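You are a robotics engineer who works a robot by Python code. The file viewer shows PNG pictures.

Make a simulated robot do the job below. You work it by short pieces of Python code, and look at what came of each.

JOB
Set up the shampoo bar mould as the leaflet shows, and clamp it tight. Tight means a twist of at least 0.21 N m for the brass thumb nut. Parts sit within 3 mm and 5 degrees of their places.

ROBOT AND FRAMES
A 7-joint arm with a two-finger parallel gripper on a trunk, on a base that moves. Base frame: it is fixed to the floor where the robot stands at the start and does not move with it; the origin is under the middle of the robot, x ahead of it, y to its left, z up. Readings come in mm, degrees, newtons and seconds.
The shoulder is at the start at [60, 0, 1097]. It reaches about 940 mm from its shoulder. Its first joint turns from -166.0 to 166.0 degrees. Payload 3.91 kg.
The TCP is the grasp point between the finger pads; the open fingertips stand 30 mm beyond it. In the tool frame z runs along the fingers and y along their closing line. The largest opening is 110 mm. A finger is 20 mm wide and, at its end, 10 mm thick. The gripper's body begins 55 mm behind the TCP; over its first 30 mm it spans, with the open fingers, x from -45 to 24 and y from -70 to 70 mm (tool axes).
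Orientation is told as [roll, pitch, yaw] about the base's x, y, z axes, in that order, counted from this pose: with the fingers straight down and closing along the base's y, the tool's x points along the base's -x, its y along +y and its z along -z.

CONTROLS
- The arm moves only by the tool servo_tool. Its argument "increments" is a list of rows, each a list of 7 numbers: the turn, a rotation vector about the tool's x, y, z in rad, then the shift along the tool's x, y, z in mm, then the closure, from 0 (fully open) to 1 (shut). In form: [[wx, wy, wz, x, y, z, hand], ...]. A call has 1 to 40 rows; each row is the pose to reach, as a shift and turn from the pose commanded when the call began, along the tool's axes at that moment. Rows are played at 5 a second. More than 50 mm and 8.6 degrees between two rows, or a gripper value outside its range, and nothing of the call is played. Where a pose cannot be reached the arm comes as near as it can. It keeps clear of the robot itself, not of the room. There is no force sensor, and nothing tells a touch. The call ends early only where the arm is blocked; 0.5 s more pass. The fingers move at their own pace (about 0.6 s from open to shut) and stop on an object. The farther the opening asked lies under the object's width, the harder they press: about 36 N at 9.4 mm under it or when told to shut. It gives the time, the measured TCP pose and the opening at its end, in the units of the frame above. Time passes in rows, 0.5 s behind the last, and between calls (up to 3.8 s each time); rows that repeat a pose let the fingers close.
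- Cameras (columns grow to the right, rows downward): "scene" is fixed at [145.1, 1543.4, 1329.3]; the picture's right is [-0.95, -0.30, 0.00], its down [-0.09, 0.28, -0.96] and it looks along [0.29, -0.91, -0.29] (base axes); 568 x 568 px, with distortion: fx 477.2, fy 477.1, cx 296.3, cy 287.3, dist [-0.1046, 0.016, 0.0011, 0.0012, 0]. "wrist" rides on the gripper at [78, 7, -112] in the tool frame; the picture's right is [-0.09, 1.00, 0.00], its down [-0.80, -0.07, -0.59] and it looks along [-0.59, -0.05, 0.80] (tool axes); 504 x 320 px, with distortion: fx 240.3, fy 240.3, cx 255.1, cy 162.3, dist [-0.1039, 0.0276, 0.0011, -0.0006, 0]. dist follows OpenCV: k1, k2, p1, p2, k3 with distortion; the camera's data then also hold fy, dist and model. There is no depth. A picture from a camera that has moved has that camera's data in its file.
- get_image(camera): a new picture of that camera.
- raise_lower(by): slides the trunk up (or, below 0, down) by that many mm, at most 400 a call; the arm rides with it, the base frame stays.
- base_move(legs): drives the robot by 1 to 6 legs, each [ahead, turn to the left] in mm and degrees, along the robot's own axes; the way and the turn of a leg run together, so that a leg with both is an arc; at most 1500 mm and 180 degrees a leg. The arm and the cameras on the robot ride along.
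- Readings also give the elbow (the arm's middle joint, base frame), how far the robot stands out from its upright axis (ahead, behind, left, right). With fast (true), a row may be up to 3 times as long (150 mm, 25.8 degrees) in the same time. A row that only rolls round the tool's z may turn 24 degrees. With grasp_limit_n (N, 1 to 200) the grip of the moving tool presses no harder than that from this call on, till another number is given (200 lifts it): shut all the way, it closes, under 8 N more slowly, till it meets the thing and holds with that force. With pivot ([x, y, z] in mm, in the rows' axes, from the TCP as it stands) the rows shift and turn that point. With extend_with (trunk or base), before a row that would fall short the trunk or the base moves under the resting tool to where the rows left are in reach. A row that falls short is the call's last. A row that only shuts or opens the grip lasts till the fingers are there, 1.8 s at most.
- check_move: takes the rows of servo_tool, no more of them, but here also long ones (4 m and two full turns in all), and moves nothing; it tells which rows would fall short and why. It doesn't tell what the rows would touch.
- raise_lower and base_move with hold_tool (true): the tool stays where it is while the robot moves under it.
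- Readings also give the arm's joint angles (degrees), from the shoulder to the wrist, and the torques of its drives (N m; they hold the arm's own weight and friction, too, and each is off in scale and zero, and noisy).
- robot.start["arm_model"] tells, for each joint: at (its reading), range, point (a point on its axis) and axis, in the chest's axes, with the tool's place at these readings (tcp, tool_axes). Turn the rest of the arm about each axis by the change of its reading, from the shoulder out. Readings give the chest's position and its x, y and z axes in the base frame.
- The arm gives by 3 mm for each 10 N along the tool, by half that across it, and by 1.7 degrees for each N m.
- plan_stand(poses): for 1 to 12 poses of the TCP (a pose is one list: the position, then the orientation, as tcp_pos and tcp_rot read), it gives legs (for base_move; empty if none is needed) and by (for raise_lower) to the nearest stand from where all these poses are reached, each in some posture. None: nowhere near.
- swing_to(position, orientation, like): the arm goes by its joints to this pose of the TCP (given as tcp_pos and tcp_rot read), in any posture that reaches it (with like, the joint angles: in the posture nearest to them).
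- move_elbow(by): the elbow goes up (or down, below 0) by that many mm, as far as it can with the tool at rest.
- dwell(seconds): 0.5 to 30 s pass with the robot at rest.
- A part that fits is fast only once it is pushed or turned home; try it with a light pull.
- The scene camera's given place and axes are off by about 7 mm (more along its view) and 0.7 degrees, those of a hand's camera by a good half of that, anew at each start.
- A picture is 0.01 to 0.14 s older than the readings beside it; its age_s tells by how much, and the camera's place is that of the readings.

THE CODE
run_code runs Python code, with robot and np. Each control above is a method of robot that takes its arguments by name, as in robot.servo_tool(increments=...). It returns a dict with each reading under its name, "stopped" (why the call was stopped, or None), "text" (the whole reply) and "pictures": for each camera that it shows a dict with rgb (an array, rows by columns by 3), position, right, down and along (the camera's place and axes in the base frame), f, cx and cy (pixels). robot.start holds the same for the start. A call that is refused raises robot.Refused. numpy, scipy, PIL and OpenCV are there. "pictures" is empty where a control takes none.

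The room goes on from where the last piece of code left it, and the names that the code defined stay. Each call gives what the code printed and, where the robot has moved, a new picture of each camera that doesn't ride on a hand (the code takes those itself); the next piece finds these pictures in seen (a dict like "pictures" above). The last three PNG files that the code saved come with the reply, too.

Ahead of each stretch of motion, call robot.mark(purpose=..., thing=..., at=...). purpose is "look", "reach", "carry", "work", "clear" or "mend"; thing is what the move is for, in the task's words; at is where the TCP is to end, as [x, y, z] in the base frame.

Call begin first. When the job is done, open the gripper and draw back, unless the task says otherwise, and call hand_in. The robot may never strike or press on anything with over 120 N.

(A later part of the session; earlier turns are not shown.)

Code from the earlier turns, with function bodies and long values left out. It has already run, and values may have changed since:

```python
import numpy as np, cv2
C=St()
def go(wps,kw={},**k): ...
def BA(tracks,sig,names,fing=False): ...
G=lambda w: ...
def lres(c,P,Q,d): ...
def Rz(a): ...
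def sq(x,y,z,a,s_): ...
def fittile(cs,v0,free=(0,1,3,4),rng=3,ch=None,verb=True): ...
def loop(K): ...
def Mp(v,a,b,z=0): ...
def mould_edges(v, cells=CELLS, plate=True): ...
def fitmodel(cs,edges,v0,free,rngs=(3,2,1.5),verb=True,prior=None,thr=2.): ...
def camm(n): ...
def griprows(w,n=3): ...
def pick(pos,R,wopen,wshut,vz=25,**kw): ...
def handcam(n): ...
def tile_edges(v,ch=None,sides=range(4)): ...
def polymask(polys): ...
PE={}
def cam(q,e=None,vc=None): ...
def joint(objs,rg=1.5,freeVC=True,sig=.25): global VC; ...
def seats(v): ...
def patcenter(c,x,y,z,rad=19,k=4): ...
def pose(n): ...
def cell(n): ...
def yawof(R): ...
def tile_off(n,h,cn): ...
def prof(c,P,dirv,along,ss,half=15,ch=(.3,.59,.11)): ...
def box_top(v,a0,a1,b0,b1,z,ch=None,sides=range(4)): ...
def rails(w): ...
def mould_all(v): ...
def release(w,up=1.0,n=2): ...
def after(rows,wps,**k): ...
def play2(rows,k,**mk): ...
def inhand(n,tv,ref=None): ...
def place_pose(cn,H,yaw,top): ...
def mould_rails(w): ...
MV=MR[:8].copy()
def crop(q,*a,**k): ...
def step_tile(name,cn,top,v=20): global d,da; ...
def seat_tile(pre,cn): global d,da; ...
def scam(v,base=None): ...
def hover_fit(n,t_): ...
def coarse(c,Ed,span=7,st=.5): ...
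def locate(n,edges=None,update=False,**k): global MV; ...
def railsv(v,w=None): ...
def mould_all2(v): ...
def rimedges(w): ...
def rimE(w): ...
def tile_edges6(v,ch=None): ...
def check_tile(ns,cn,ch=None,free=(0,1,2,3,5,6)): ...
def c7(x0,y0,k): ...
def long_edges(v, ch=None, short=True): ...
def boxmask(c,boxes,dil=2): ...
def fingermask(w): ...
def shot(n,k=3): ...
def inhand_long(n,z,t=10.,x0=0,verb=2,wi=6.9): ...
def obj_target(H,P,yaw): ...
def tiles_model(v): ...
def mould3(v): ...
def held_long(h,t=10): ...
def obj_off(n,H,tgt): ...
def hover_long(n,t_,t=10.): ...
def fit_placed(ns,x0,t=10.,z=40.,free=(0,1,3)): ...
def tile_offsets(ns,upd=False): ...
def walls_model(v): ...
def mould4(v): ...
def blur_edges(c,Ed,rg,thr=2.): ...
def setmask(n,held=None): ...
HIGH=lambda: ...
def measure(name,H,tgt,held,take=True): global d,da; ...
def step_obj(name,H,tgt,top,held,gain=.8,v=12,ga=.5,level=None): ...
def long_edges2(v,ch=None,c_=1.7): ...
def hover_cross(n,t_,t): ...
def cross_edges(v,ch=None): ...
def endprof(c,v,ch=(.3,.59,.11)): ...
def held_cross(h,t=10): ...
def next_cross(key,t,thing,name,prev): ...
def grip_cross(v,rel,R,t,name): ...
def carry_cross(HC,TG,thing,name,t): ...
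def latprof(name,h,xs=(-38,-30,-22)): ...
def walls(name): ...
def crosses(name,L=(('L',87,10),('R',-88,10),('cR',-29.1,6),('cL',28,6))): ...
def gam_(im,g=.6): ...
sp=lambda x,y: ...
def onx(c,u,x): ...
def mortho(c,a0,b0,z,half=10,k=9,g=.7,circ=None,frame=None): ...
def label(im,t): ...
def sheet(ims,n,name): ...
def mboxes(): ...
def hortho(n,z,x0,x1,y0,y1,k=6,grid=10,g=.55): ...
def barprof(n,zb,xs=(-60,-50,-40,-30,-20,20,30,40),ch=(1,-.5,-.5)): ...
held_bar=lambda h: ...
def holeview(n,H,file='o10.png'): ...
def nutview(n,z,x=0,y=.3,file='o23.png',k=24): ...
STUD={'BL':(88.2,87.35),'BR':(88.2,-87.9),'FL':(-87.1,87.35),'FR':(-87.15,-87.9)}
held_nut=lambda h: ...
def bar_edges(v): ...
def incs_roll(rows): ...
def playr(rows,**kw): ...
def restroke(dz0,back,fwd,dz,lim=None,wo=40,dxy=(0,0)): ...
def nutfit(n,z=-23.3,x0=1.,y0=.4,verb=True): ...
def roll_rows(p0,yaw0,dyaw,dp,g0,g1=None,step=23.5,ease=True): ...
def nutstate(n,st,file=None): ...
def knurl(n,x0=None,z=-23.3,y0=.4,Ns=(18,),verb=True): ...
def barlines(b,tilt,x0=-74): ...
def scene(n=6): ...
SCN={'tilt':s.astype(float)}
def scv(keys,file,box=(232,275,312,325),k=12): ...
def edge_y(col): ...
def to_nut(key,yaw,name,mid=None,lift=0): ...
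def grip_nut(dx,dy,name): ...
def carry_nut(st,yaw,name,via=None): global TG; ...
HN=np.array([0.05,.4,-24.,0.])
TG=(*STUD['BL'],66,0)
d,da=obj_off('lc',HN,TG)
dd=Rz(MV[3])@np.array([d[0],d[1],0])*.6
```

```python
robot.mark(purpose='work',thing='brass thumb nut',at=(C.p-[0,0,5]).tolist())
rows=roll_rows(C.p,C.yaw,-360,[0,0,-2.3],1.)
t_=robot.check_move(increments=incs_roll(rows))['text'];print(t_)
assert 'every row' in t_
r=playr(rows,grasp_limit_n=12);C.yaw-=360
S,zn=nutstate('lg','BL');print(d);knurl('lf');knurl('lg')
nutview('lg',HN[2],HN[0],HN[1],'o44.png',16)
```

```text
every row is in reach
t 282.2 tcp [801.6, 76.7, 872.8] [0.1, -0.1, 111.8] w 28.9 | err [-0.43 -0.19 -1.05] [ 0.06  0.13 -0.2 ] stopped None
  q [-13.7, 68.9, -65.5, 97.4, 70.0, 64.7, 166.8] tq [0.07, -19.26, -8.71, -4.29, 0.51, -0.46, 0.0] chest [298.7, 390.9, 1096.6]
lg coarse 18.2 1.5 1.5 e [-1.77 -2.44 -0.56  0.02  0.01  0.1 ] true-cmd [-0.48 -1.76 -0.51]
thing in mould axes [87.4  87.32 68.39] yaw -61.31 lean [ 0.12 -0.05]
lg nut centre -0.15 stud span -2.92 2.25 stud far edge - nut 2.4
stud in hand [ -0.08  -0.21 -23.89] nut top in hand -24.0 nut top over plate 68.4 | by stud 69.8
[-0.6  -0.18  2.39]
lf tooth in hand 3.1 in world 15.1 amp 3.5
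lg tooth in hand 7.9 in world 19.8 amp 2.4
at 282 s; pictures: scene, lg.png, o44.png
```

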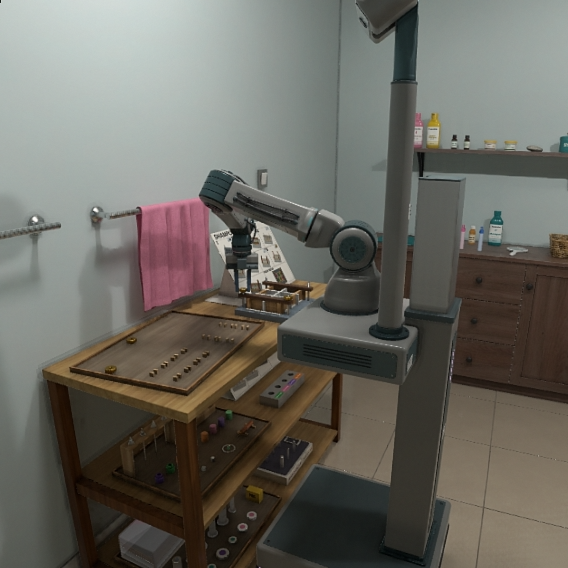

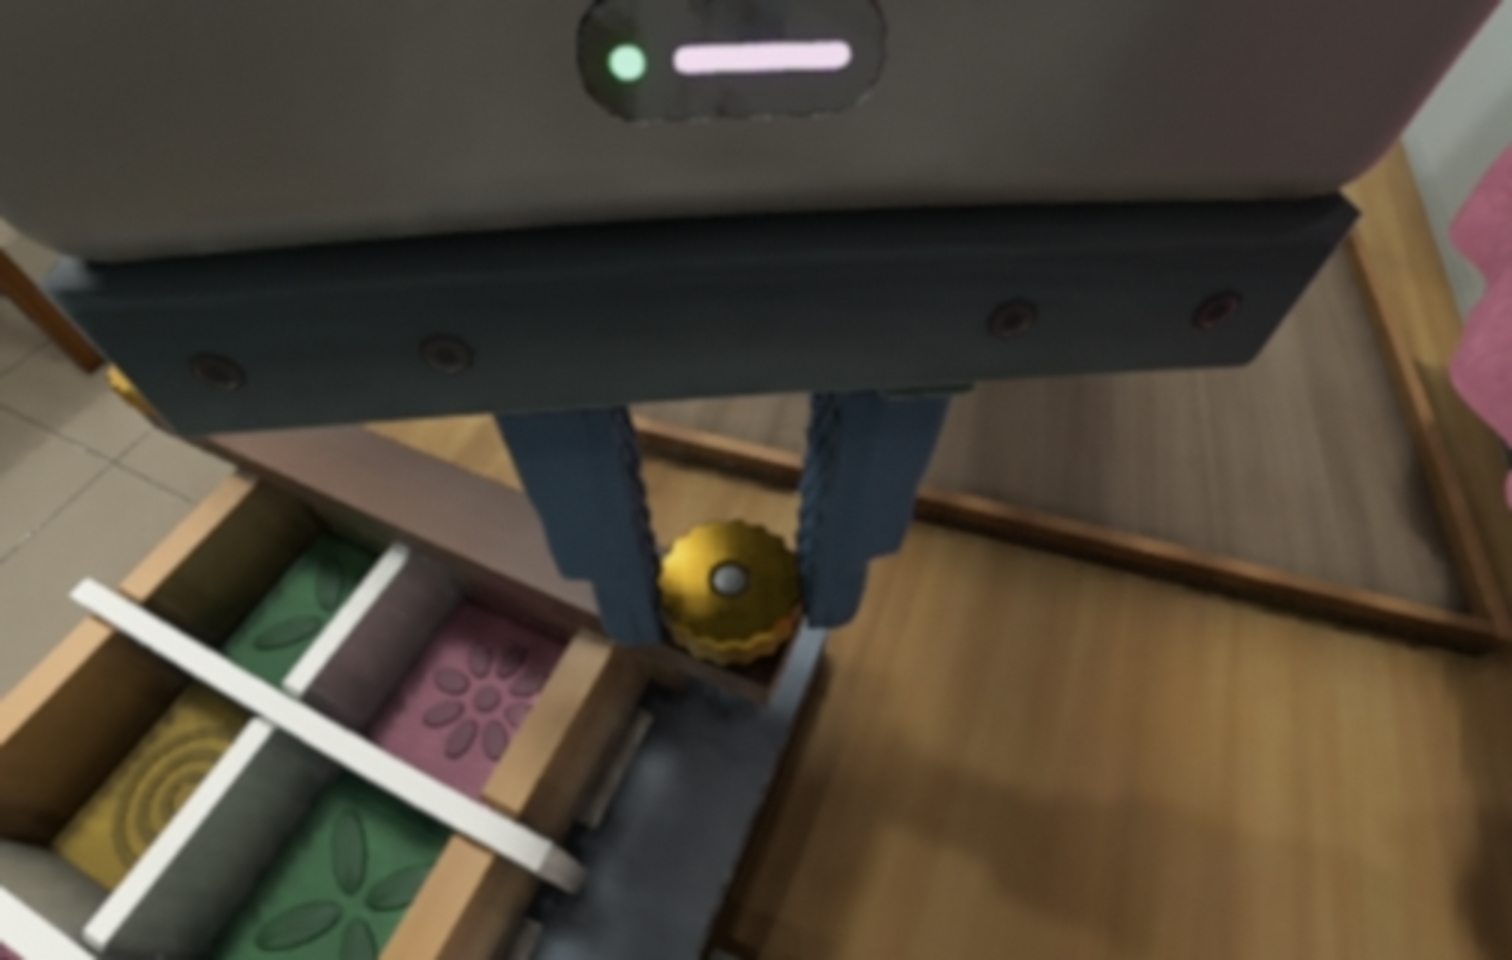

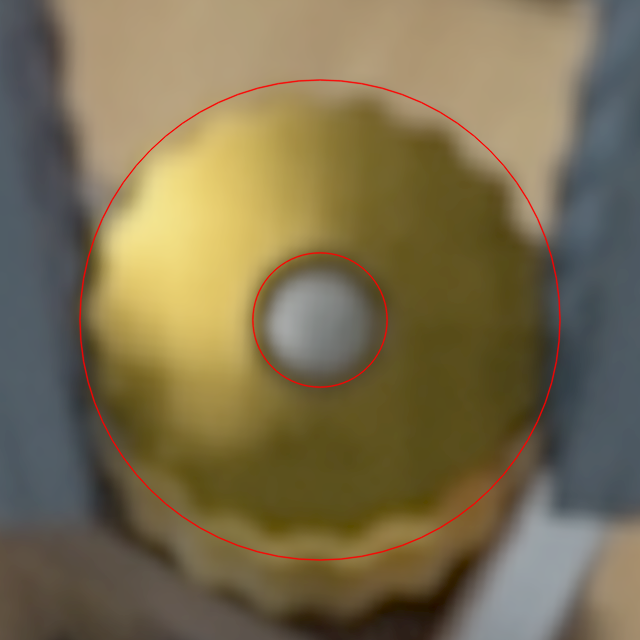

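```python
r=restroke(0,375,370,-1.3,12,dxy=(.4,.2))
S,zn=nutstate('lh','BL');knurl('lh')
assert not r['stopped'] and abs(zn+23.8)<2.2 and np.hypot(*d[:2])<1.6
r=restroke(np.clip((zn+23.8)*.6,-1,1),370,370,-1.3,12)
S,zn=nutstate('li','BL');knurl('li')
sheet([label(mortho(cam(n),*STUD['BL'],52.3,28,8,.55),n) for n in ('lg','lh','li')],3,'o45.png')
```

```text
37 rows
t 291.2 tcp [802.5, 77.3, 873.8] [0.0, 0.2, 117.0] w 29.3 | err [0.07 0.21 1.25] [-0.18 -0.09 -0.  ] stopped None
  q [-13.6, 68.8, -65.1, 97.5, 70.2, 64.1, 161.4] tq [0.03, -18.08, -6.38, -4.09, 0.08, 0.3, -0.06] chest [299.5, 390.9, 1096.4]
lh coarse 13.5 1.0 3.0 e [-1.3  -3.84 -1.25  0.02 -0.04  0.09] true-cmd [-0.46 -3.12 -0.38]
thing in mould axes [88.09 86.14 67.22] yaw -56.11 lean [-0.17  0.05]
lh nut centre 0.87 stud span -2.19 4.08 stud far edge - nut 3.21
stud in hand [  1.22  -0.28 -22.71] nut top in hand -24.5 nut top over plate 66.7 | by stud 68.3
lh tooth in hand -3.3 in world 13.8 amp 2.5
Traceback (most recent call last):
  File "code166", line 4, in <module>
    r=restroke(np.clip((zn+23.8)*.6,-1,1),370,370,-1.3,12)
  File "code149", line 3, in restroke
    rows=[(C.p+[0,0,max(dz0,0)],C.R,C.g)]*(dz0>1.2)
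         ~~~~~~~~~~~~~~~~~~~~~~~~~~~~~~~~^^~~~~~~~~
TypeError: can't multiply sequence by non-int of type 'numpy.bool'
at 291 s; pictures: scene, lh.png
```

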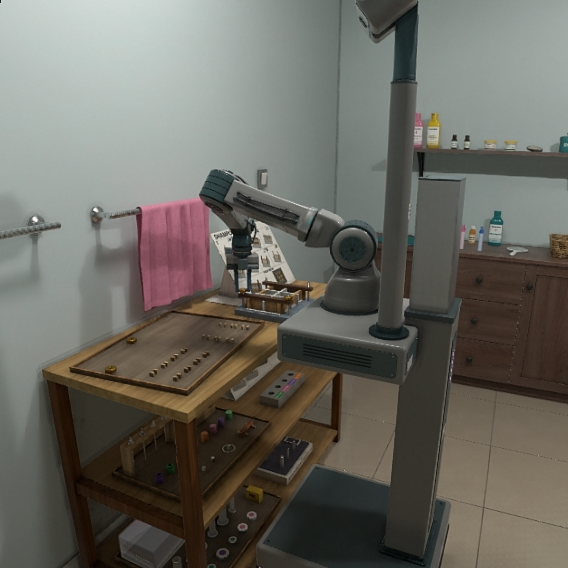

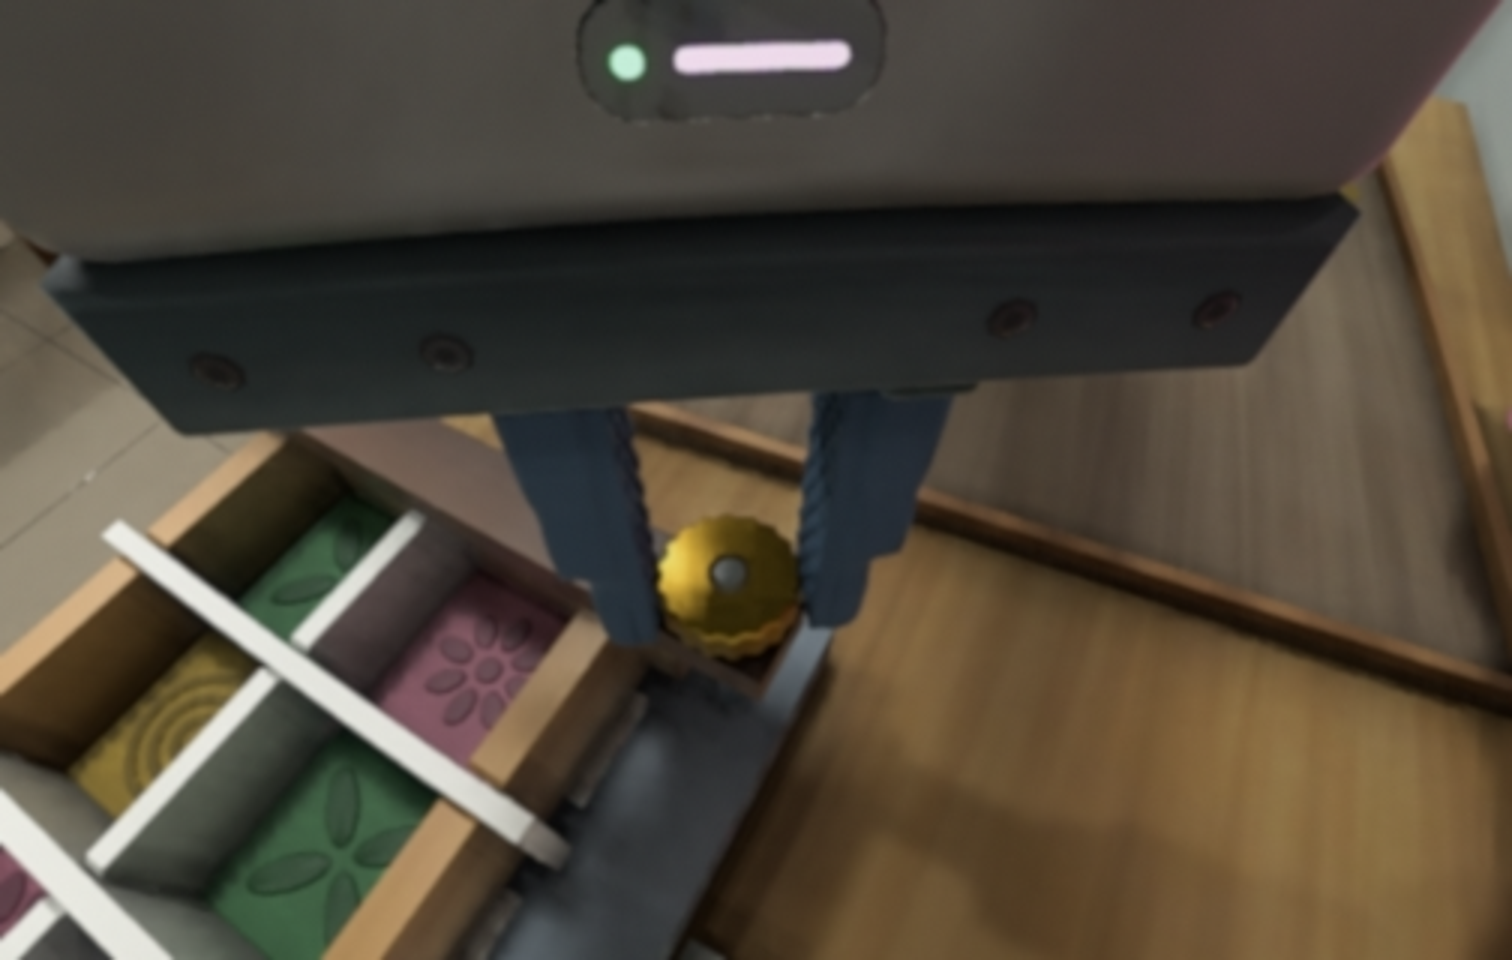

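```python
sh=np.array([1.0,2.2]);MV[:2]+=sh
for n in PE:
    if n[0] in 'kl' and n not in('ka','kb','la','lb'): PE[n][:2]+=sh
coarse.__defaults__=(3.5,.5)
r=restroke(-.3,370,370,-1.3,12,dxy=(0,.6))
S,zn=nutstate('li','BL');knurl('li')
sheet([label(mortho(cam(n),*STUD['BL'],52.3,28,8,.55),n) for n in ('lg','lh','li')],3,'o45.png')
```

```text
37 rows
t 300.5 tcp [802.9, 78.2, 871.1] [-0.1, 0.3, 117.0] w 29.4 | err [0.47 0.51 0.15] [-0.22 -0.23  0.  ] stopped None
  q [-13.9, 69.3, -65.5, 97.8, 71.0, 64.3, 161.0] tq [-0.88, -19.88, -7.67, -3.07, 0.0, 0.52, -0.11] chest [298.5, 390.5, 1097.7]
li coarse 13.3 0.5 1.0 e [-0.91 -1.22 -0.79  0.03 -0.01  0.05] true-cmd [ 0.22 -1.   -0.2 ]
thing in mould axes [87.77 86.61 65.8 ] yaw -56.18 lean [-0.32  0.08]
li nut centre 0.78 stud span -3.56 4.48 stud far edge - nut 3.7
stud in hand [  0.65  -0.3  -21.3 ] nut top in hand -23.6 nut top over plate 66.2 | by stud 67.4
li tooth in hand 9.9 in world 6.8 amp 3.7
at 300 s; pictures: scene, li.png, o45.png
```

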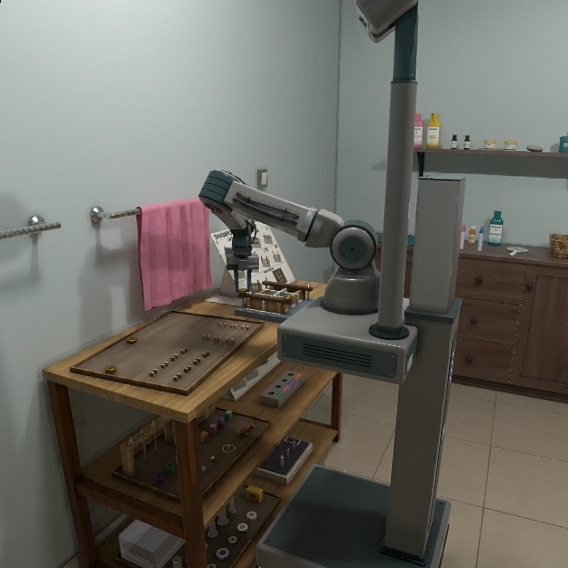

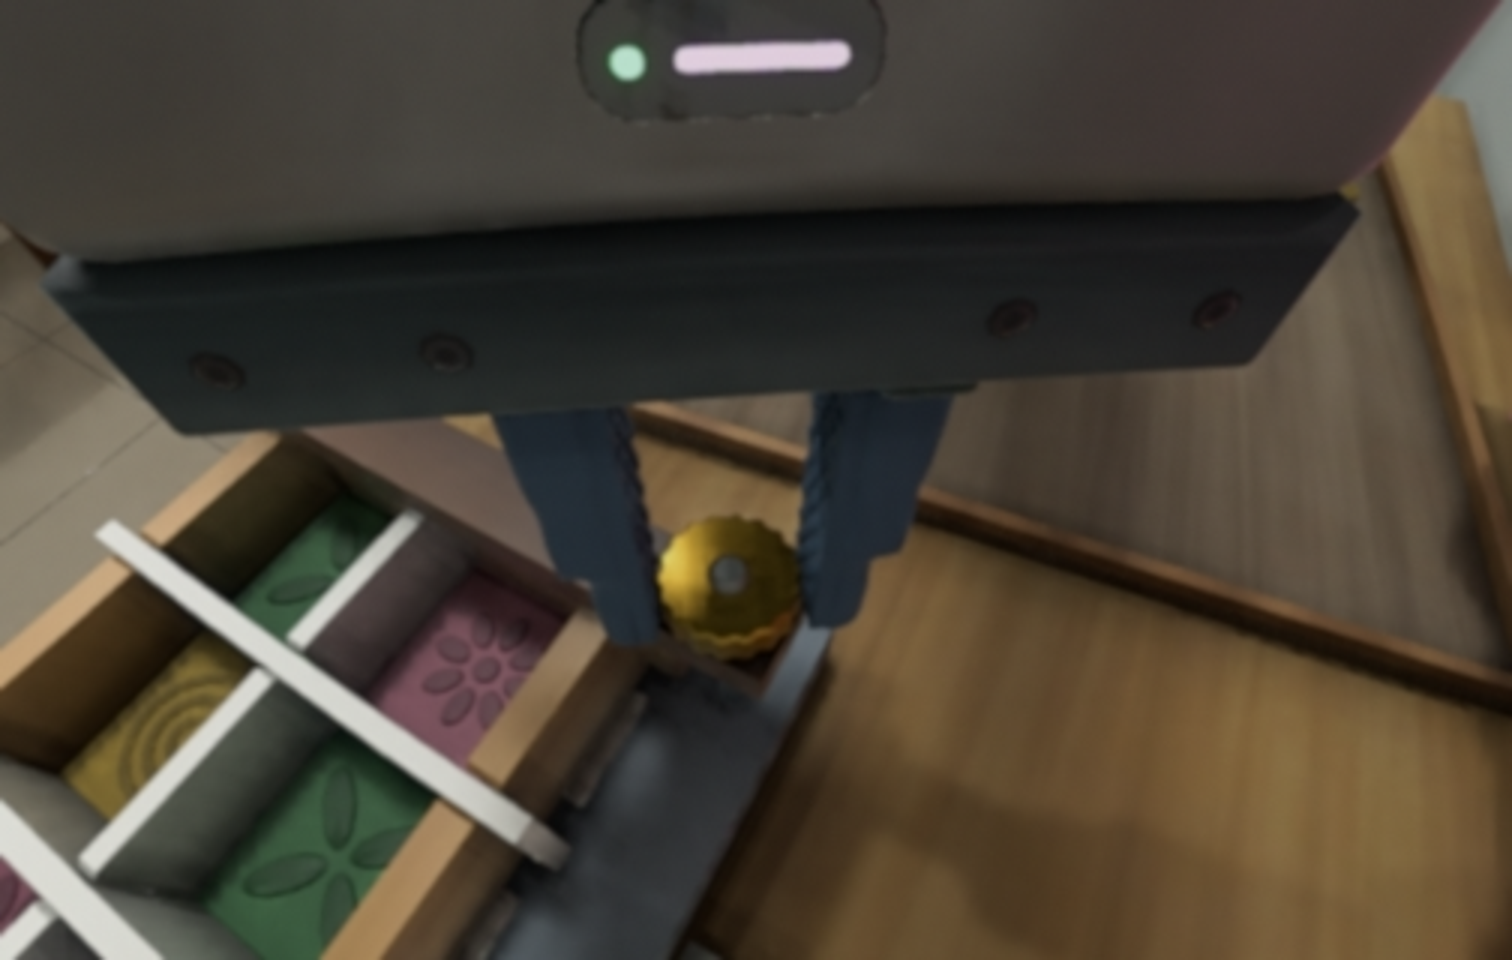

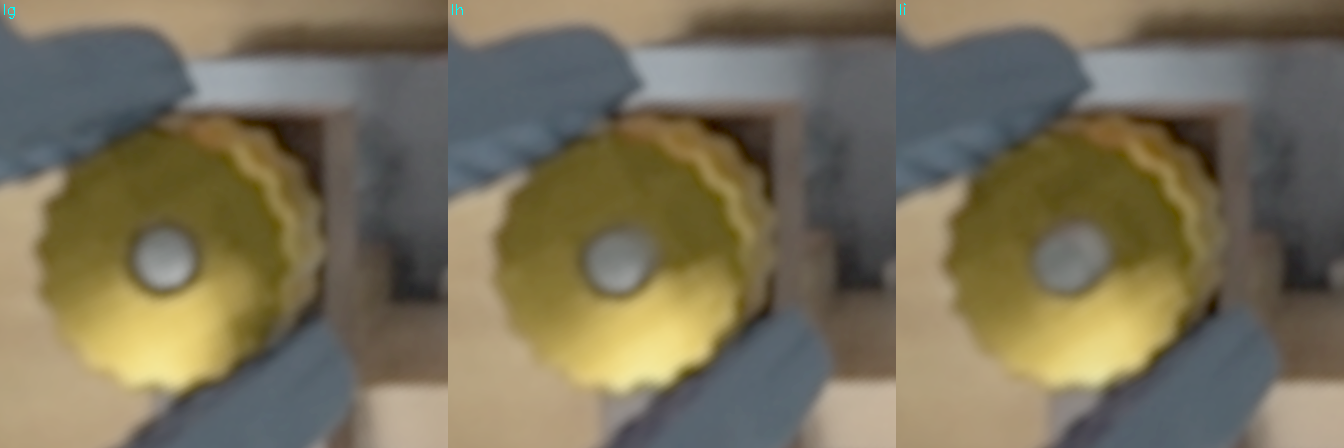

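```python
TQ=[]
def tq7(): return C.last['joint_torques'][6] if 'joint_torques' in C.last else None
print([k for k in C.last if 'torq' in k.lower()])
r=restroke(0,370,190,-.65,12,dxy=(0,.4));shot('lj');knurl('lj')
nutview('lj',-23.8,.3,.4,'o46.png',16)
```

```text
['joint torques']
29 rows
t 308.2 tcp [802.6, 77.0, 872.2] [0.1, -0.2, -63.6] w 28.6 | err [ 0.17 -1.09  1.9 ] [-0.13 -0.18 -0.6 ] stopped None
  q [0.8, 53.0, -38.1, 97.5, 43.7, 45.3, -3.5] tq [-1.98, -18.81, -2.88, -5.99, 0.55, 0.4, -0.04] chest [298.1, 390.5, 1097.6]
lj tooth in hand -1.2 in world 15.2 amp 1.7
at 308 s; pictures: scene, lj.png, o46.png
```

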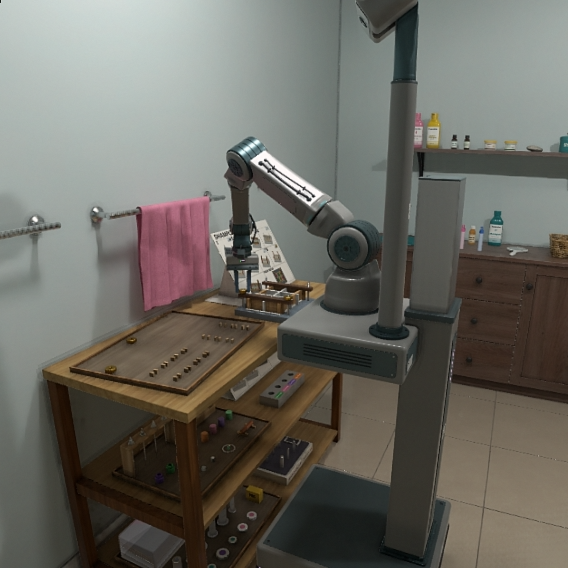

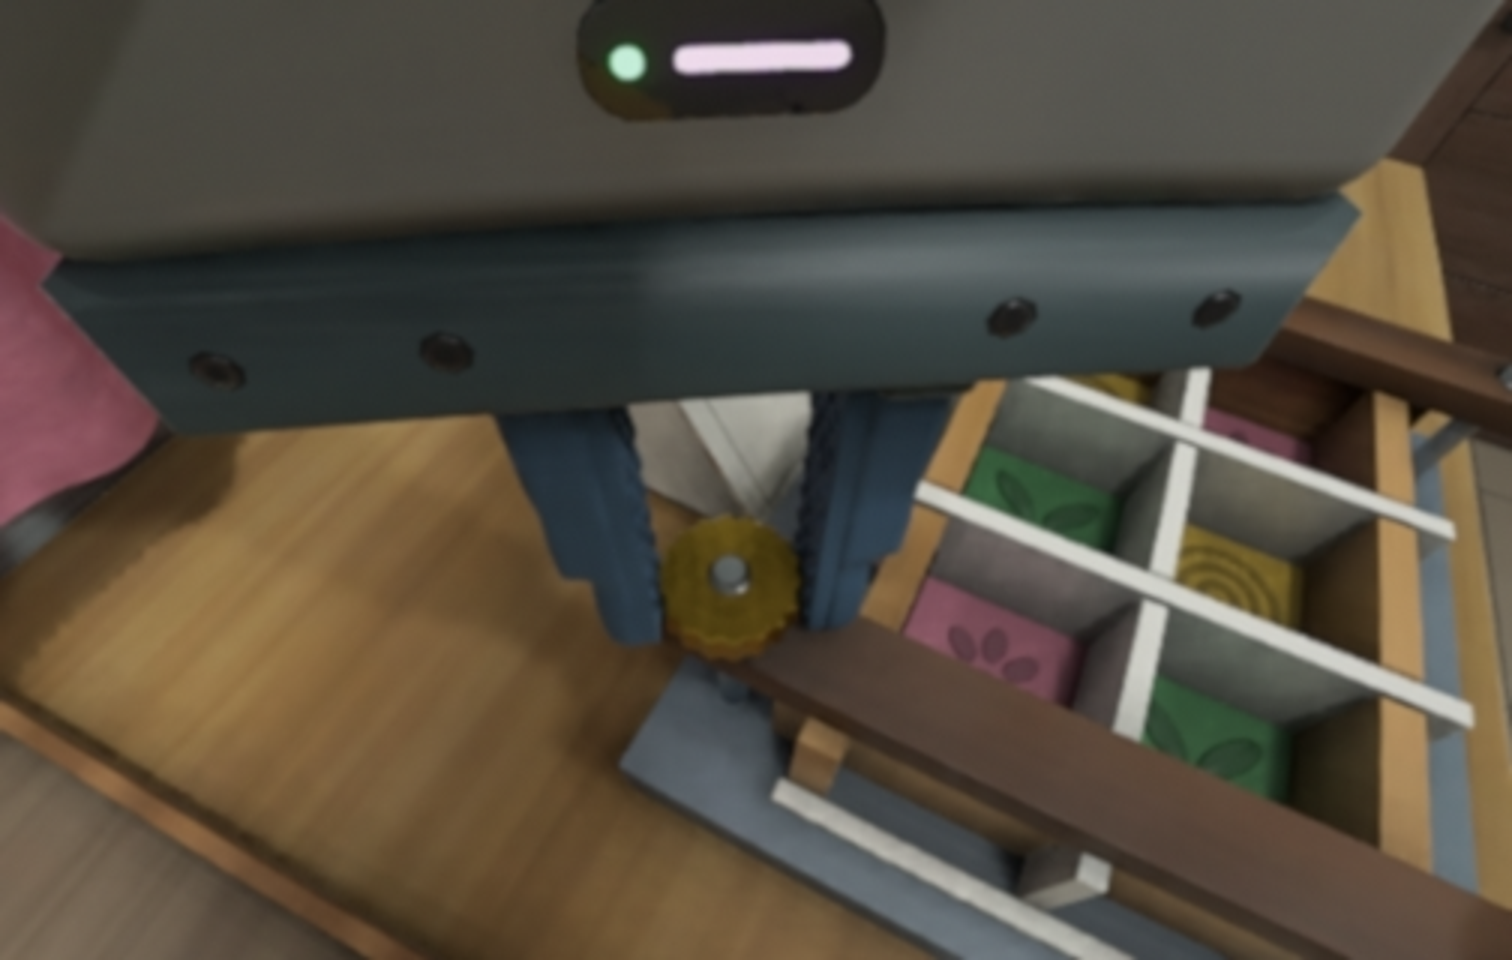

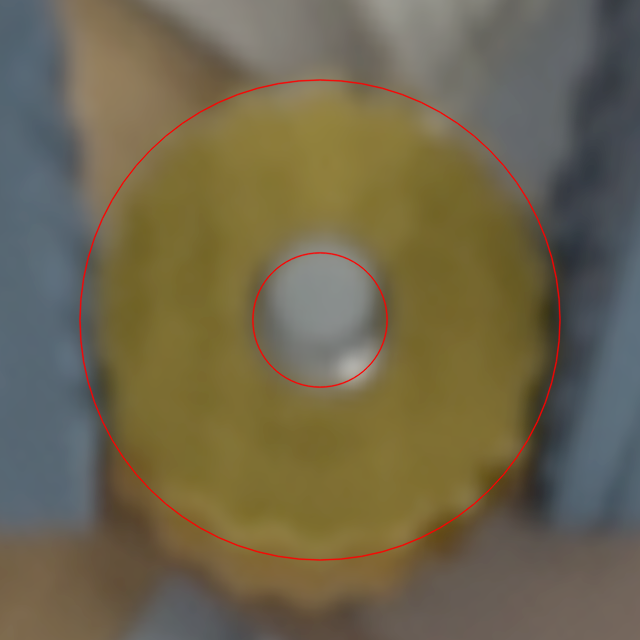

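```python
def turn(a,name,lim=None,dz=None,step=15,file=None,dxy=(0,0)):
    rows=roll_rows(C.p,C.yaw,-a,[dxy[0],dxy[1],-a/360*1.25 if dz is None else dz],1.,step=step)
    r=playr(rows,**({} if lim is None else dict(grasp_limit_n=lim)));C.yaw-=a;shot(name);knurl(name);print('tq7',r['joint torques'][6],'yaw',C.yaw)
    nutview(name,-23.8,.3,.4,file or 'n_'+name+'.png',16);return r
r=turn(65,'lk')
```

```text
t 309.7 tcp [802.2, 76.9, 872.0] [-0.1, 0.1, -128.0] w 28.6 | err [-0.23 -1.19  1.93] [0.14 0.02 0.  ] stopped None
  q [-6.7, 59.1, -50.9, 97.4, 56.6, 53.0, 52.8] tq [-0.65, -19.25, -6.52, -5.03, 0.25, -0.04, 0.03] chest [298.5, 390.0, 1095.9]
lk tooth in hand -1.4 in world 10.6 amp 1.6
tq7 0.03 yaw -128
at 310 s; pictures: scene, lk.png, n_lk.png
```

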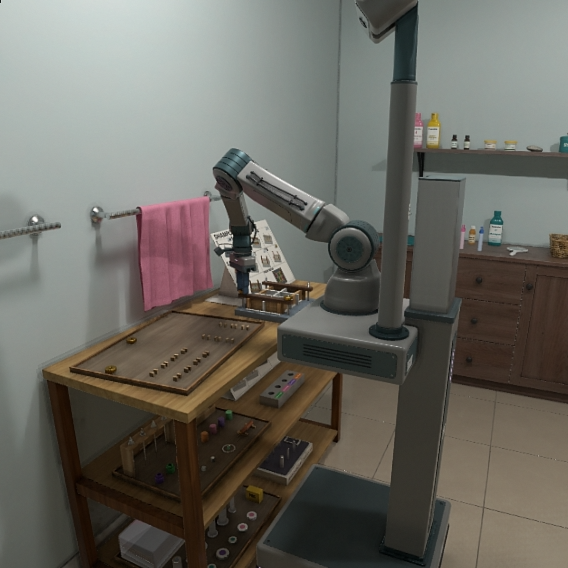

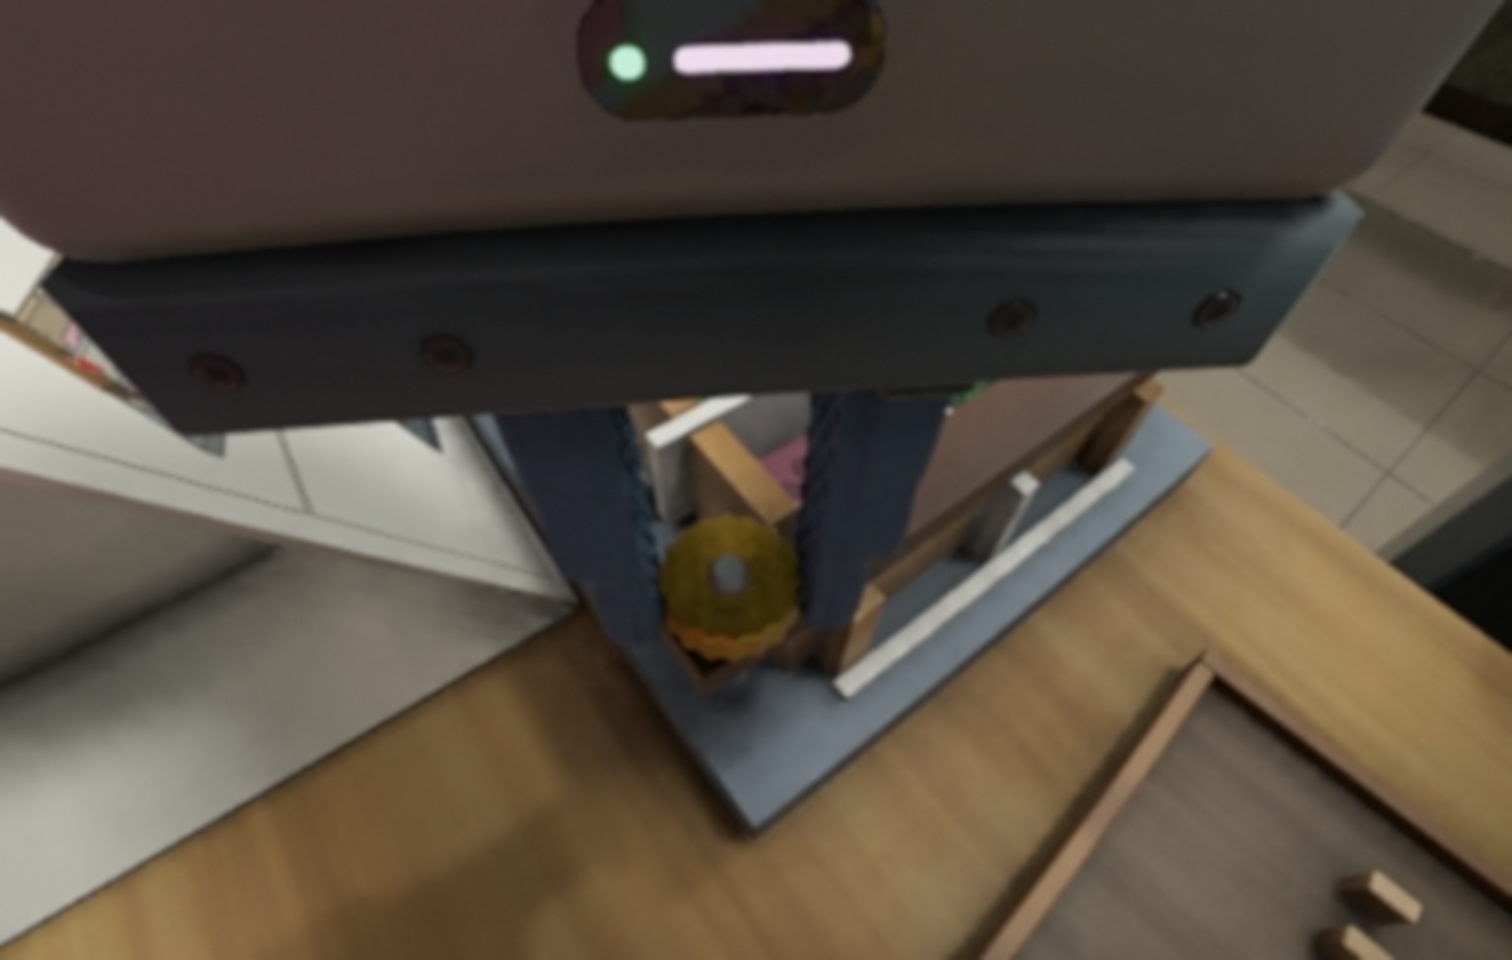

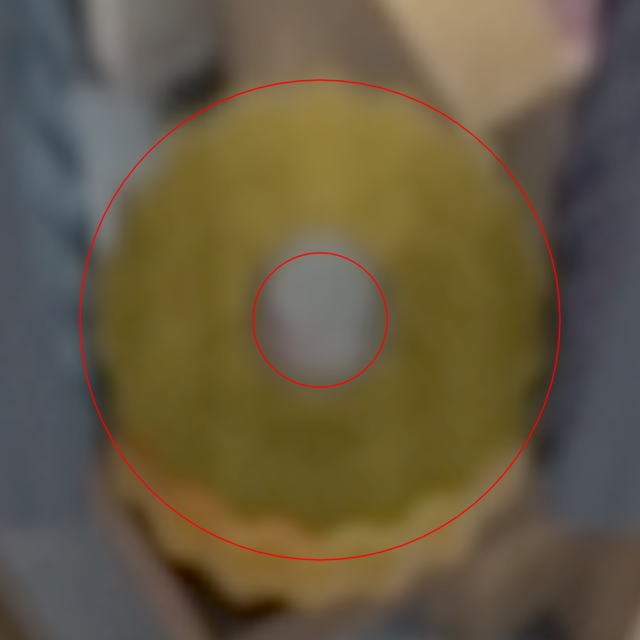

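```python
r=turn(50,'ll')
```

```text
t 311.1 tcp [802.1, 77.2, 871.8] [-0.2, -0.2, -178.2] w 28.6 | err [-0.33 -0.89  1.9 ] [ 0.19  0.21 -0.2 ] stopped None
  q [-10.5, 64.1, -58.3, 97.3, 63.9, 58.6, 99.3] tq [-0.4, -18.19, -7.0, -4.19, 0.25, -0.02, -0.01] chest [298.4, 389.8, 1097.6]
ll tooth in hand -1.4 in world 0.4 amp 4.0
tq7 -0.01 yaw -178
at 311 s; pictures: scene, ll.png, n_ll.png
```

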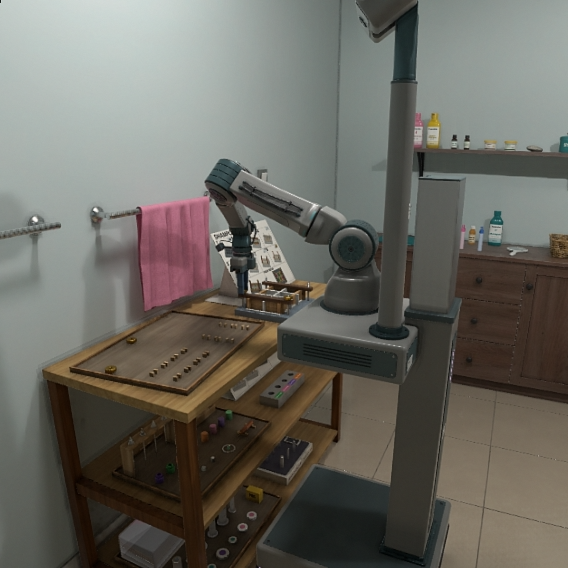

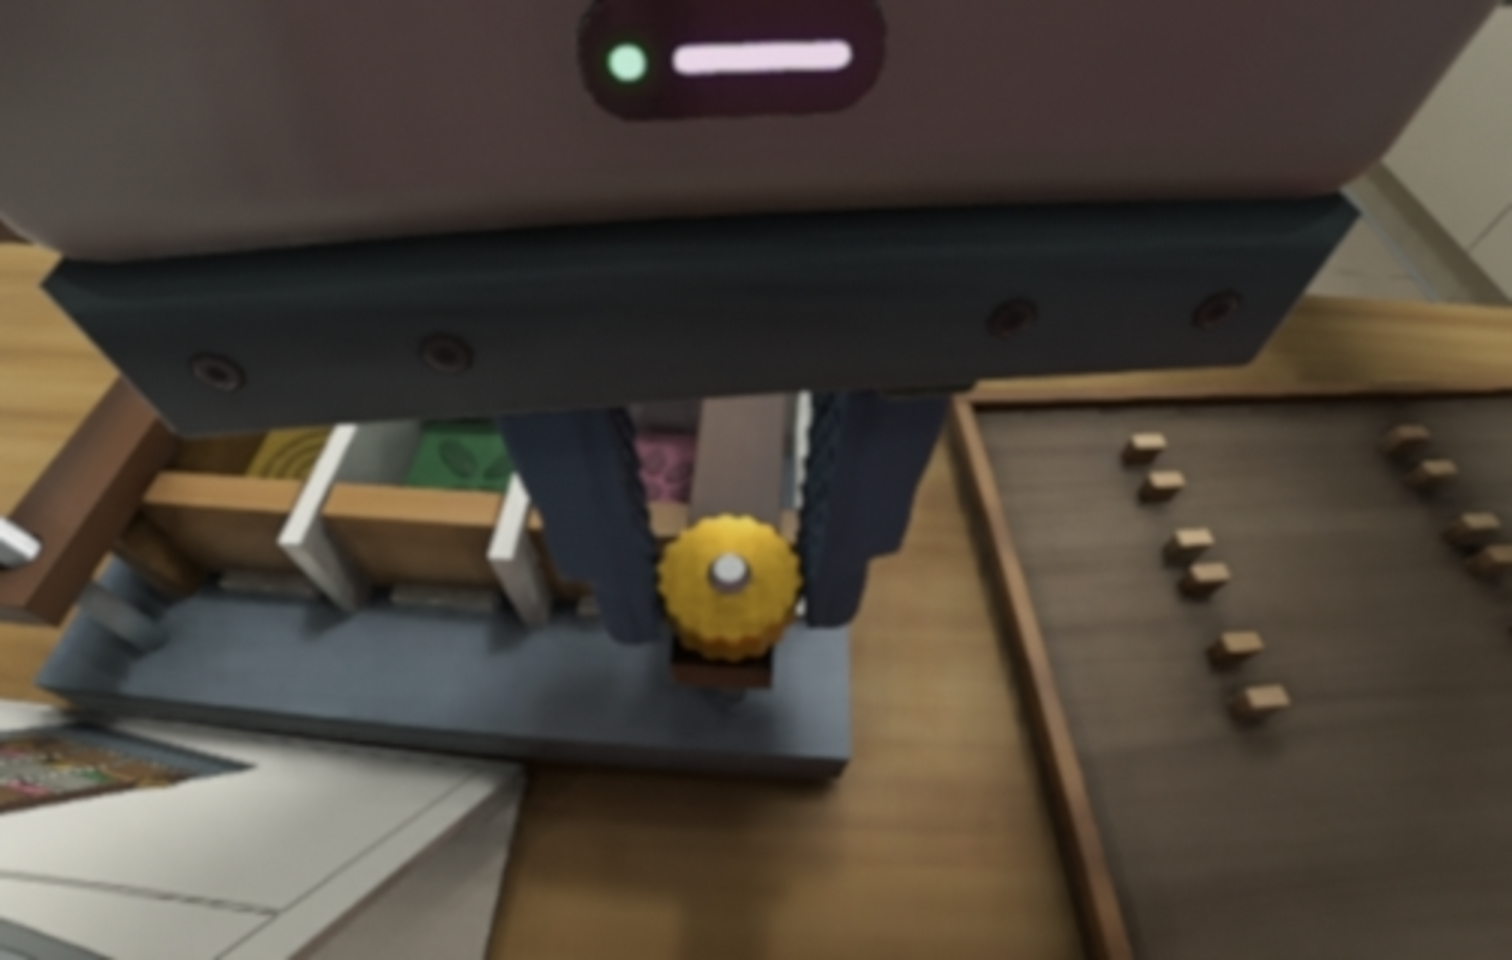

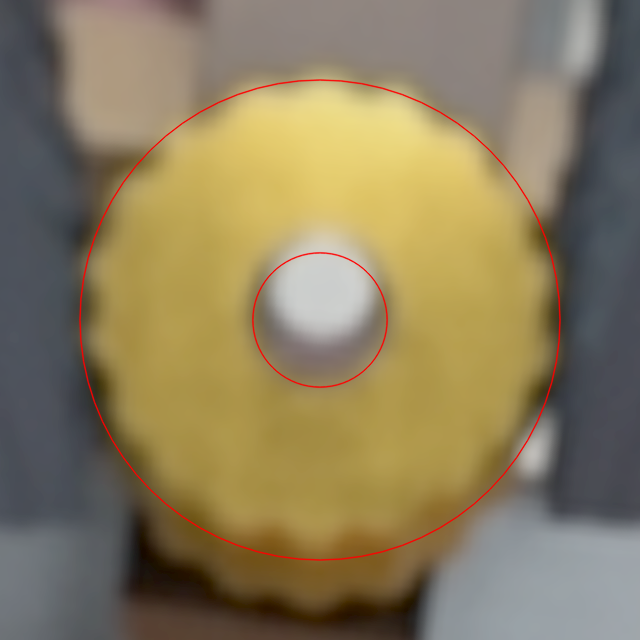

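```python
r=turn(65,'lm');S,zn=nutstate('lm','BL');SCN['c1']=scene();scv(['b2','c1'],'o47.png')
```

```text
t 312.6 tcp [802.1, 78.1, 870.7] [-0.2, 0.1, 116.8] w 28.6 | err [-0.33  0.01  1.03] [ 0.   -0.22 -0.2 ] stopped None
  q [-13.7, 69.1, -65.0, 97.7, 70.7, 63.9, 161.2] tq [-0.19, -18.53, -7.98, -4.33, 0.13, 0.14, -0.09] chest [298.5, 389.7, 1098.0]
lm tooth in hand -1.8 in world 15.1 amp 3.3
tq7 -0.09 yaw -243
lm coarse 14.8 0.5 1.0 e [-0.55 -1.33 -0.73  0.01 -0.01  0.03] true-cmd [ 0.2  -1.41  0.11]
thing in mould axes [87.74 86.66 64.83] yaw -56.28 lean [-0.27 -0.07]
lm nut centre 0.62 stud span -3.34 5.27 stud far edge - nut 4.65
stud in hand [  0.6   -0.3  -20.33] nut top in hand -23.8 nut top over plate 65.0 | by stud 65.6
at 313 s; pictures: scene, n_lm.png, lm.png, o47.png
```

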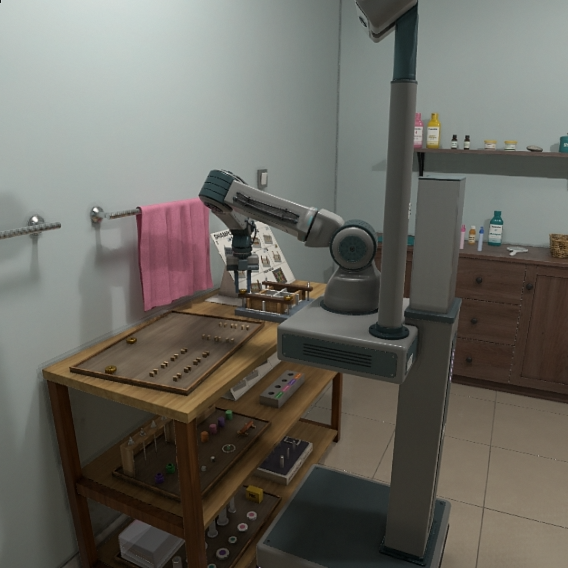

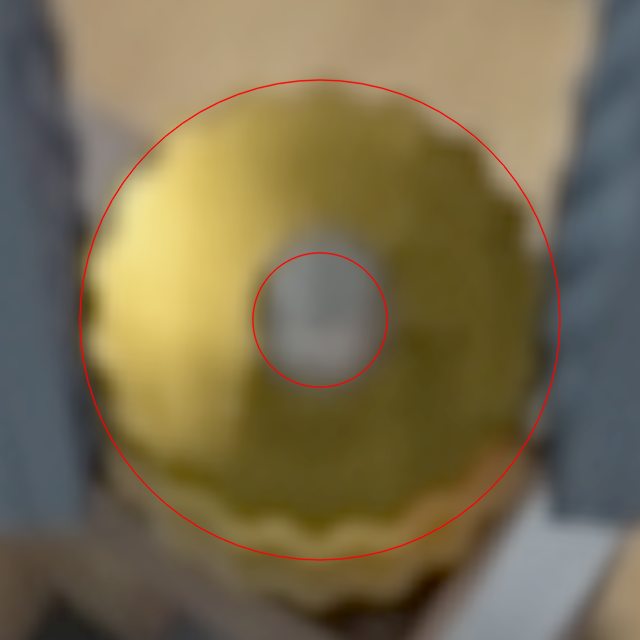

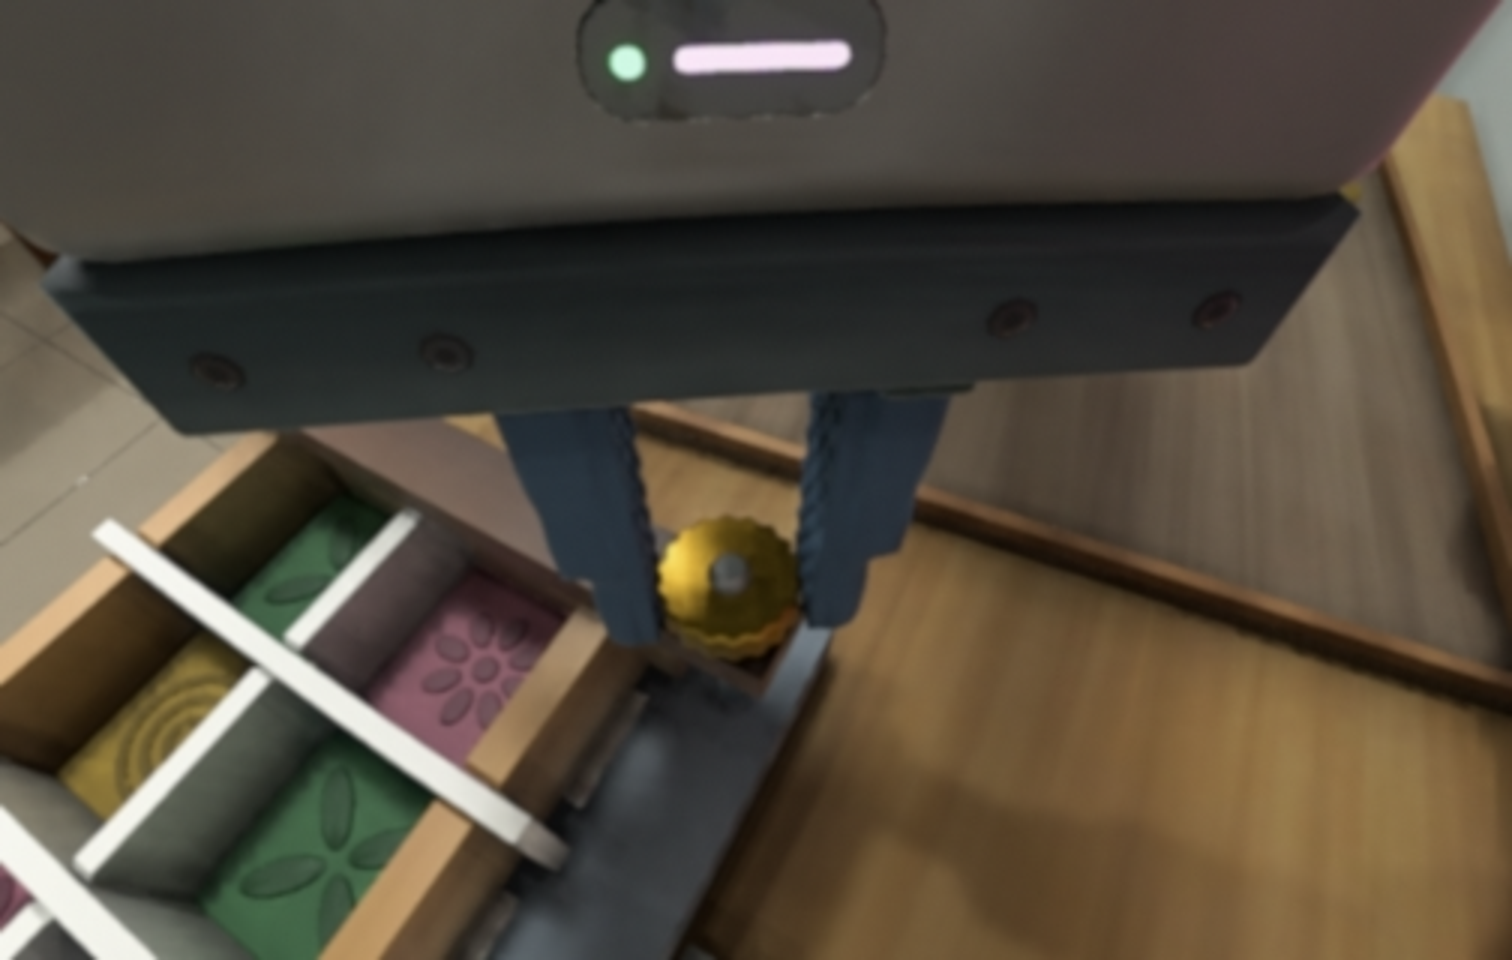

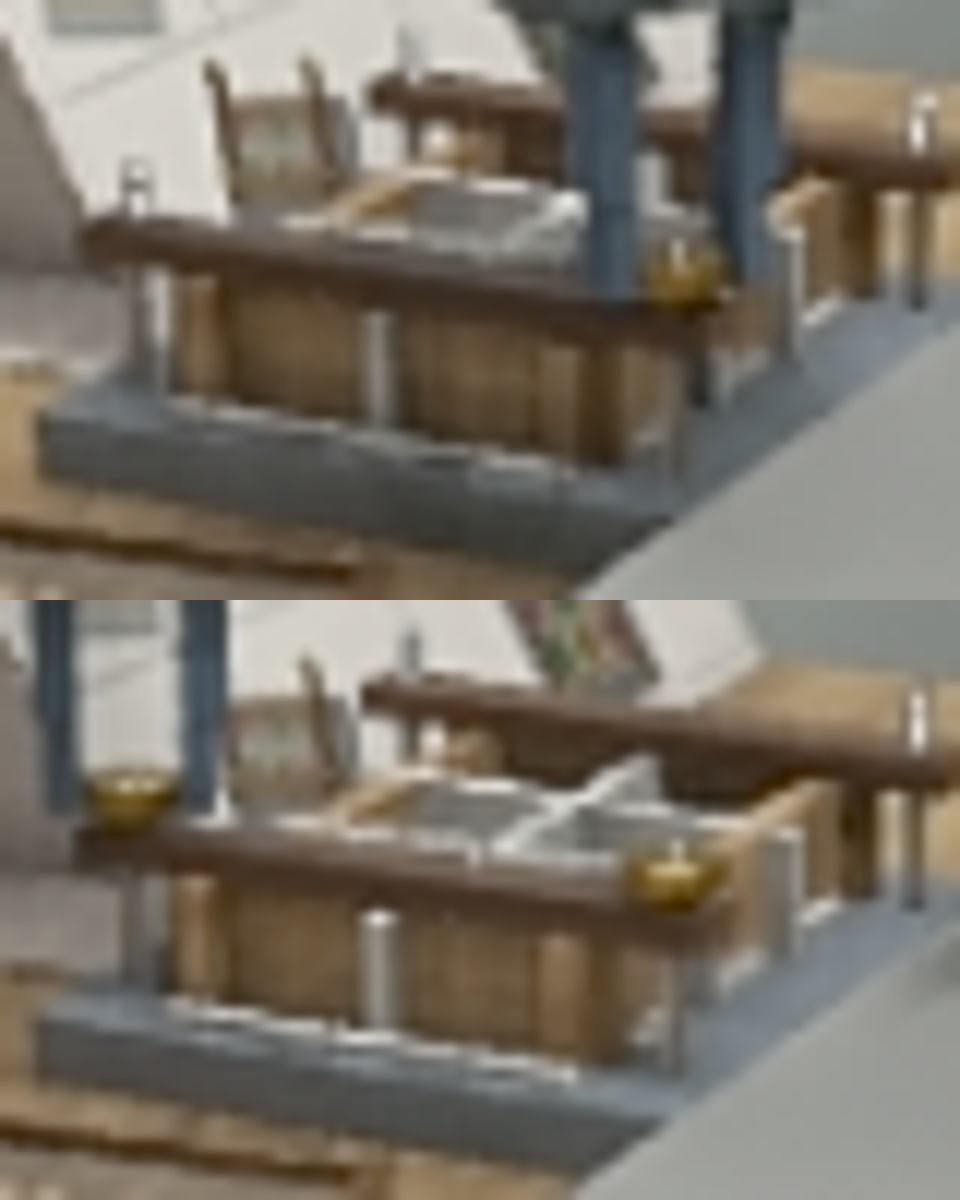

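```python
r=restroke(0,250,0,0,12,dxy=(0,.4));shot('ln');knurl('ln')
r=turn(55,'lo')
```

```text
15 rows
t 317.1 tcp [802.0, 78.4, 870.5] [-0.2, -0.2, 7.2] w 29.4 | err [-0.43 -0.09  0.83] [-0.17 -0.22  0.2 ] stopped None
  q [10.5, 48.4, -23.5, 97.9, 28.0, 39.3, -63.1] tq [-0.61, -19.5, -2.16, -5.4, 0.03, 0.59, -0.04] chest [299.3, 390.0, 1097.6]
ln tooth in hand 8.1 in world 15.1 amp 1.8
t 318.5 tcp [802.0, 77.8, 870.6] [-0.1, -0.2, -48.1] w 29.7 | err [-0.43 -0.69  1.12] [-0.22 -0.06 -0.1 ] stopped None
  q [1.9, 52.1, -36.2, 97.9, 41.9, 44.0, -17.8] tq [-0.6, -18.79, -3.2, -5.47, 0.22, 0.45, 0.02] chest [299.0, 389.6, 1096.9]
lo tooth in hand 8.4 in world 0.3 amp 0.8
tq7 0.02 yaw -48
at 318 s; pictures: scene, ln.png, lo.png, n_lo.png
```

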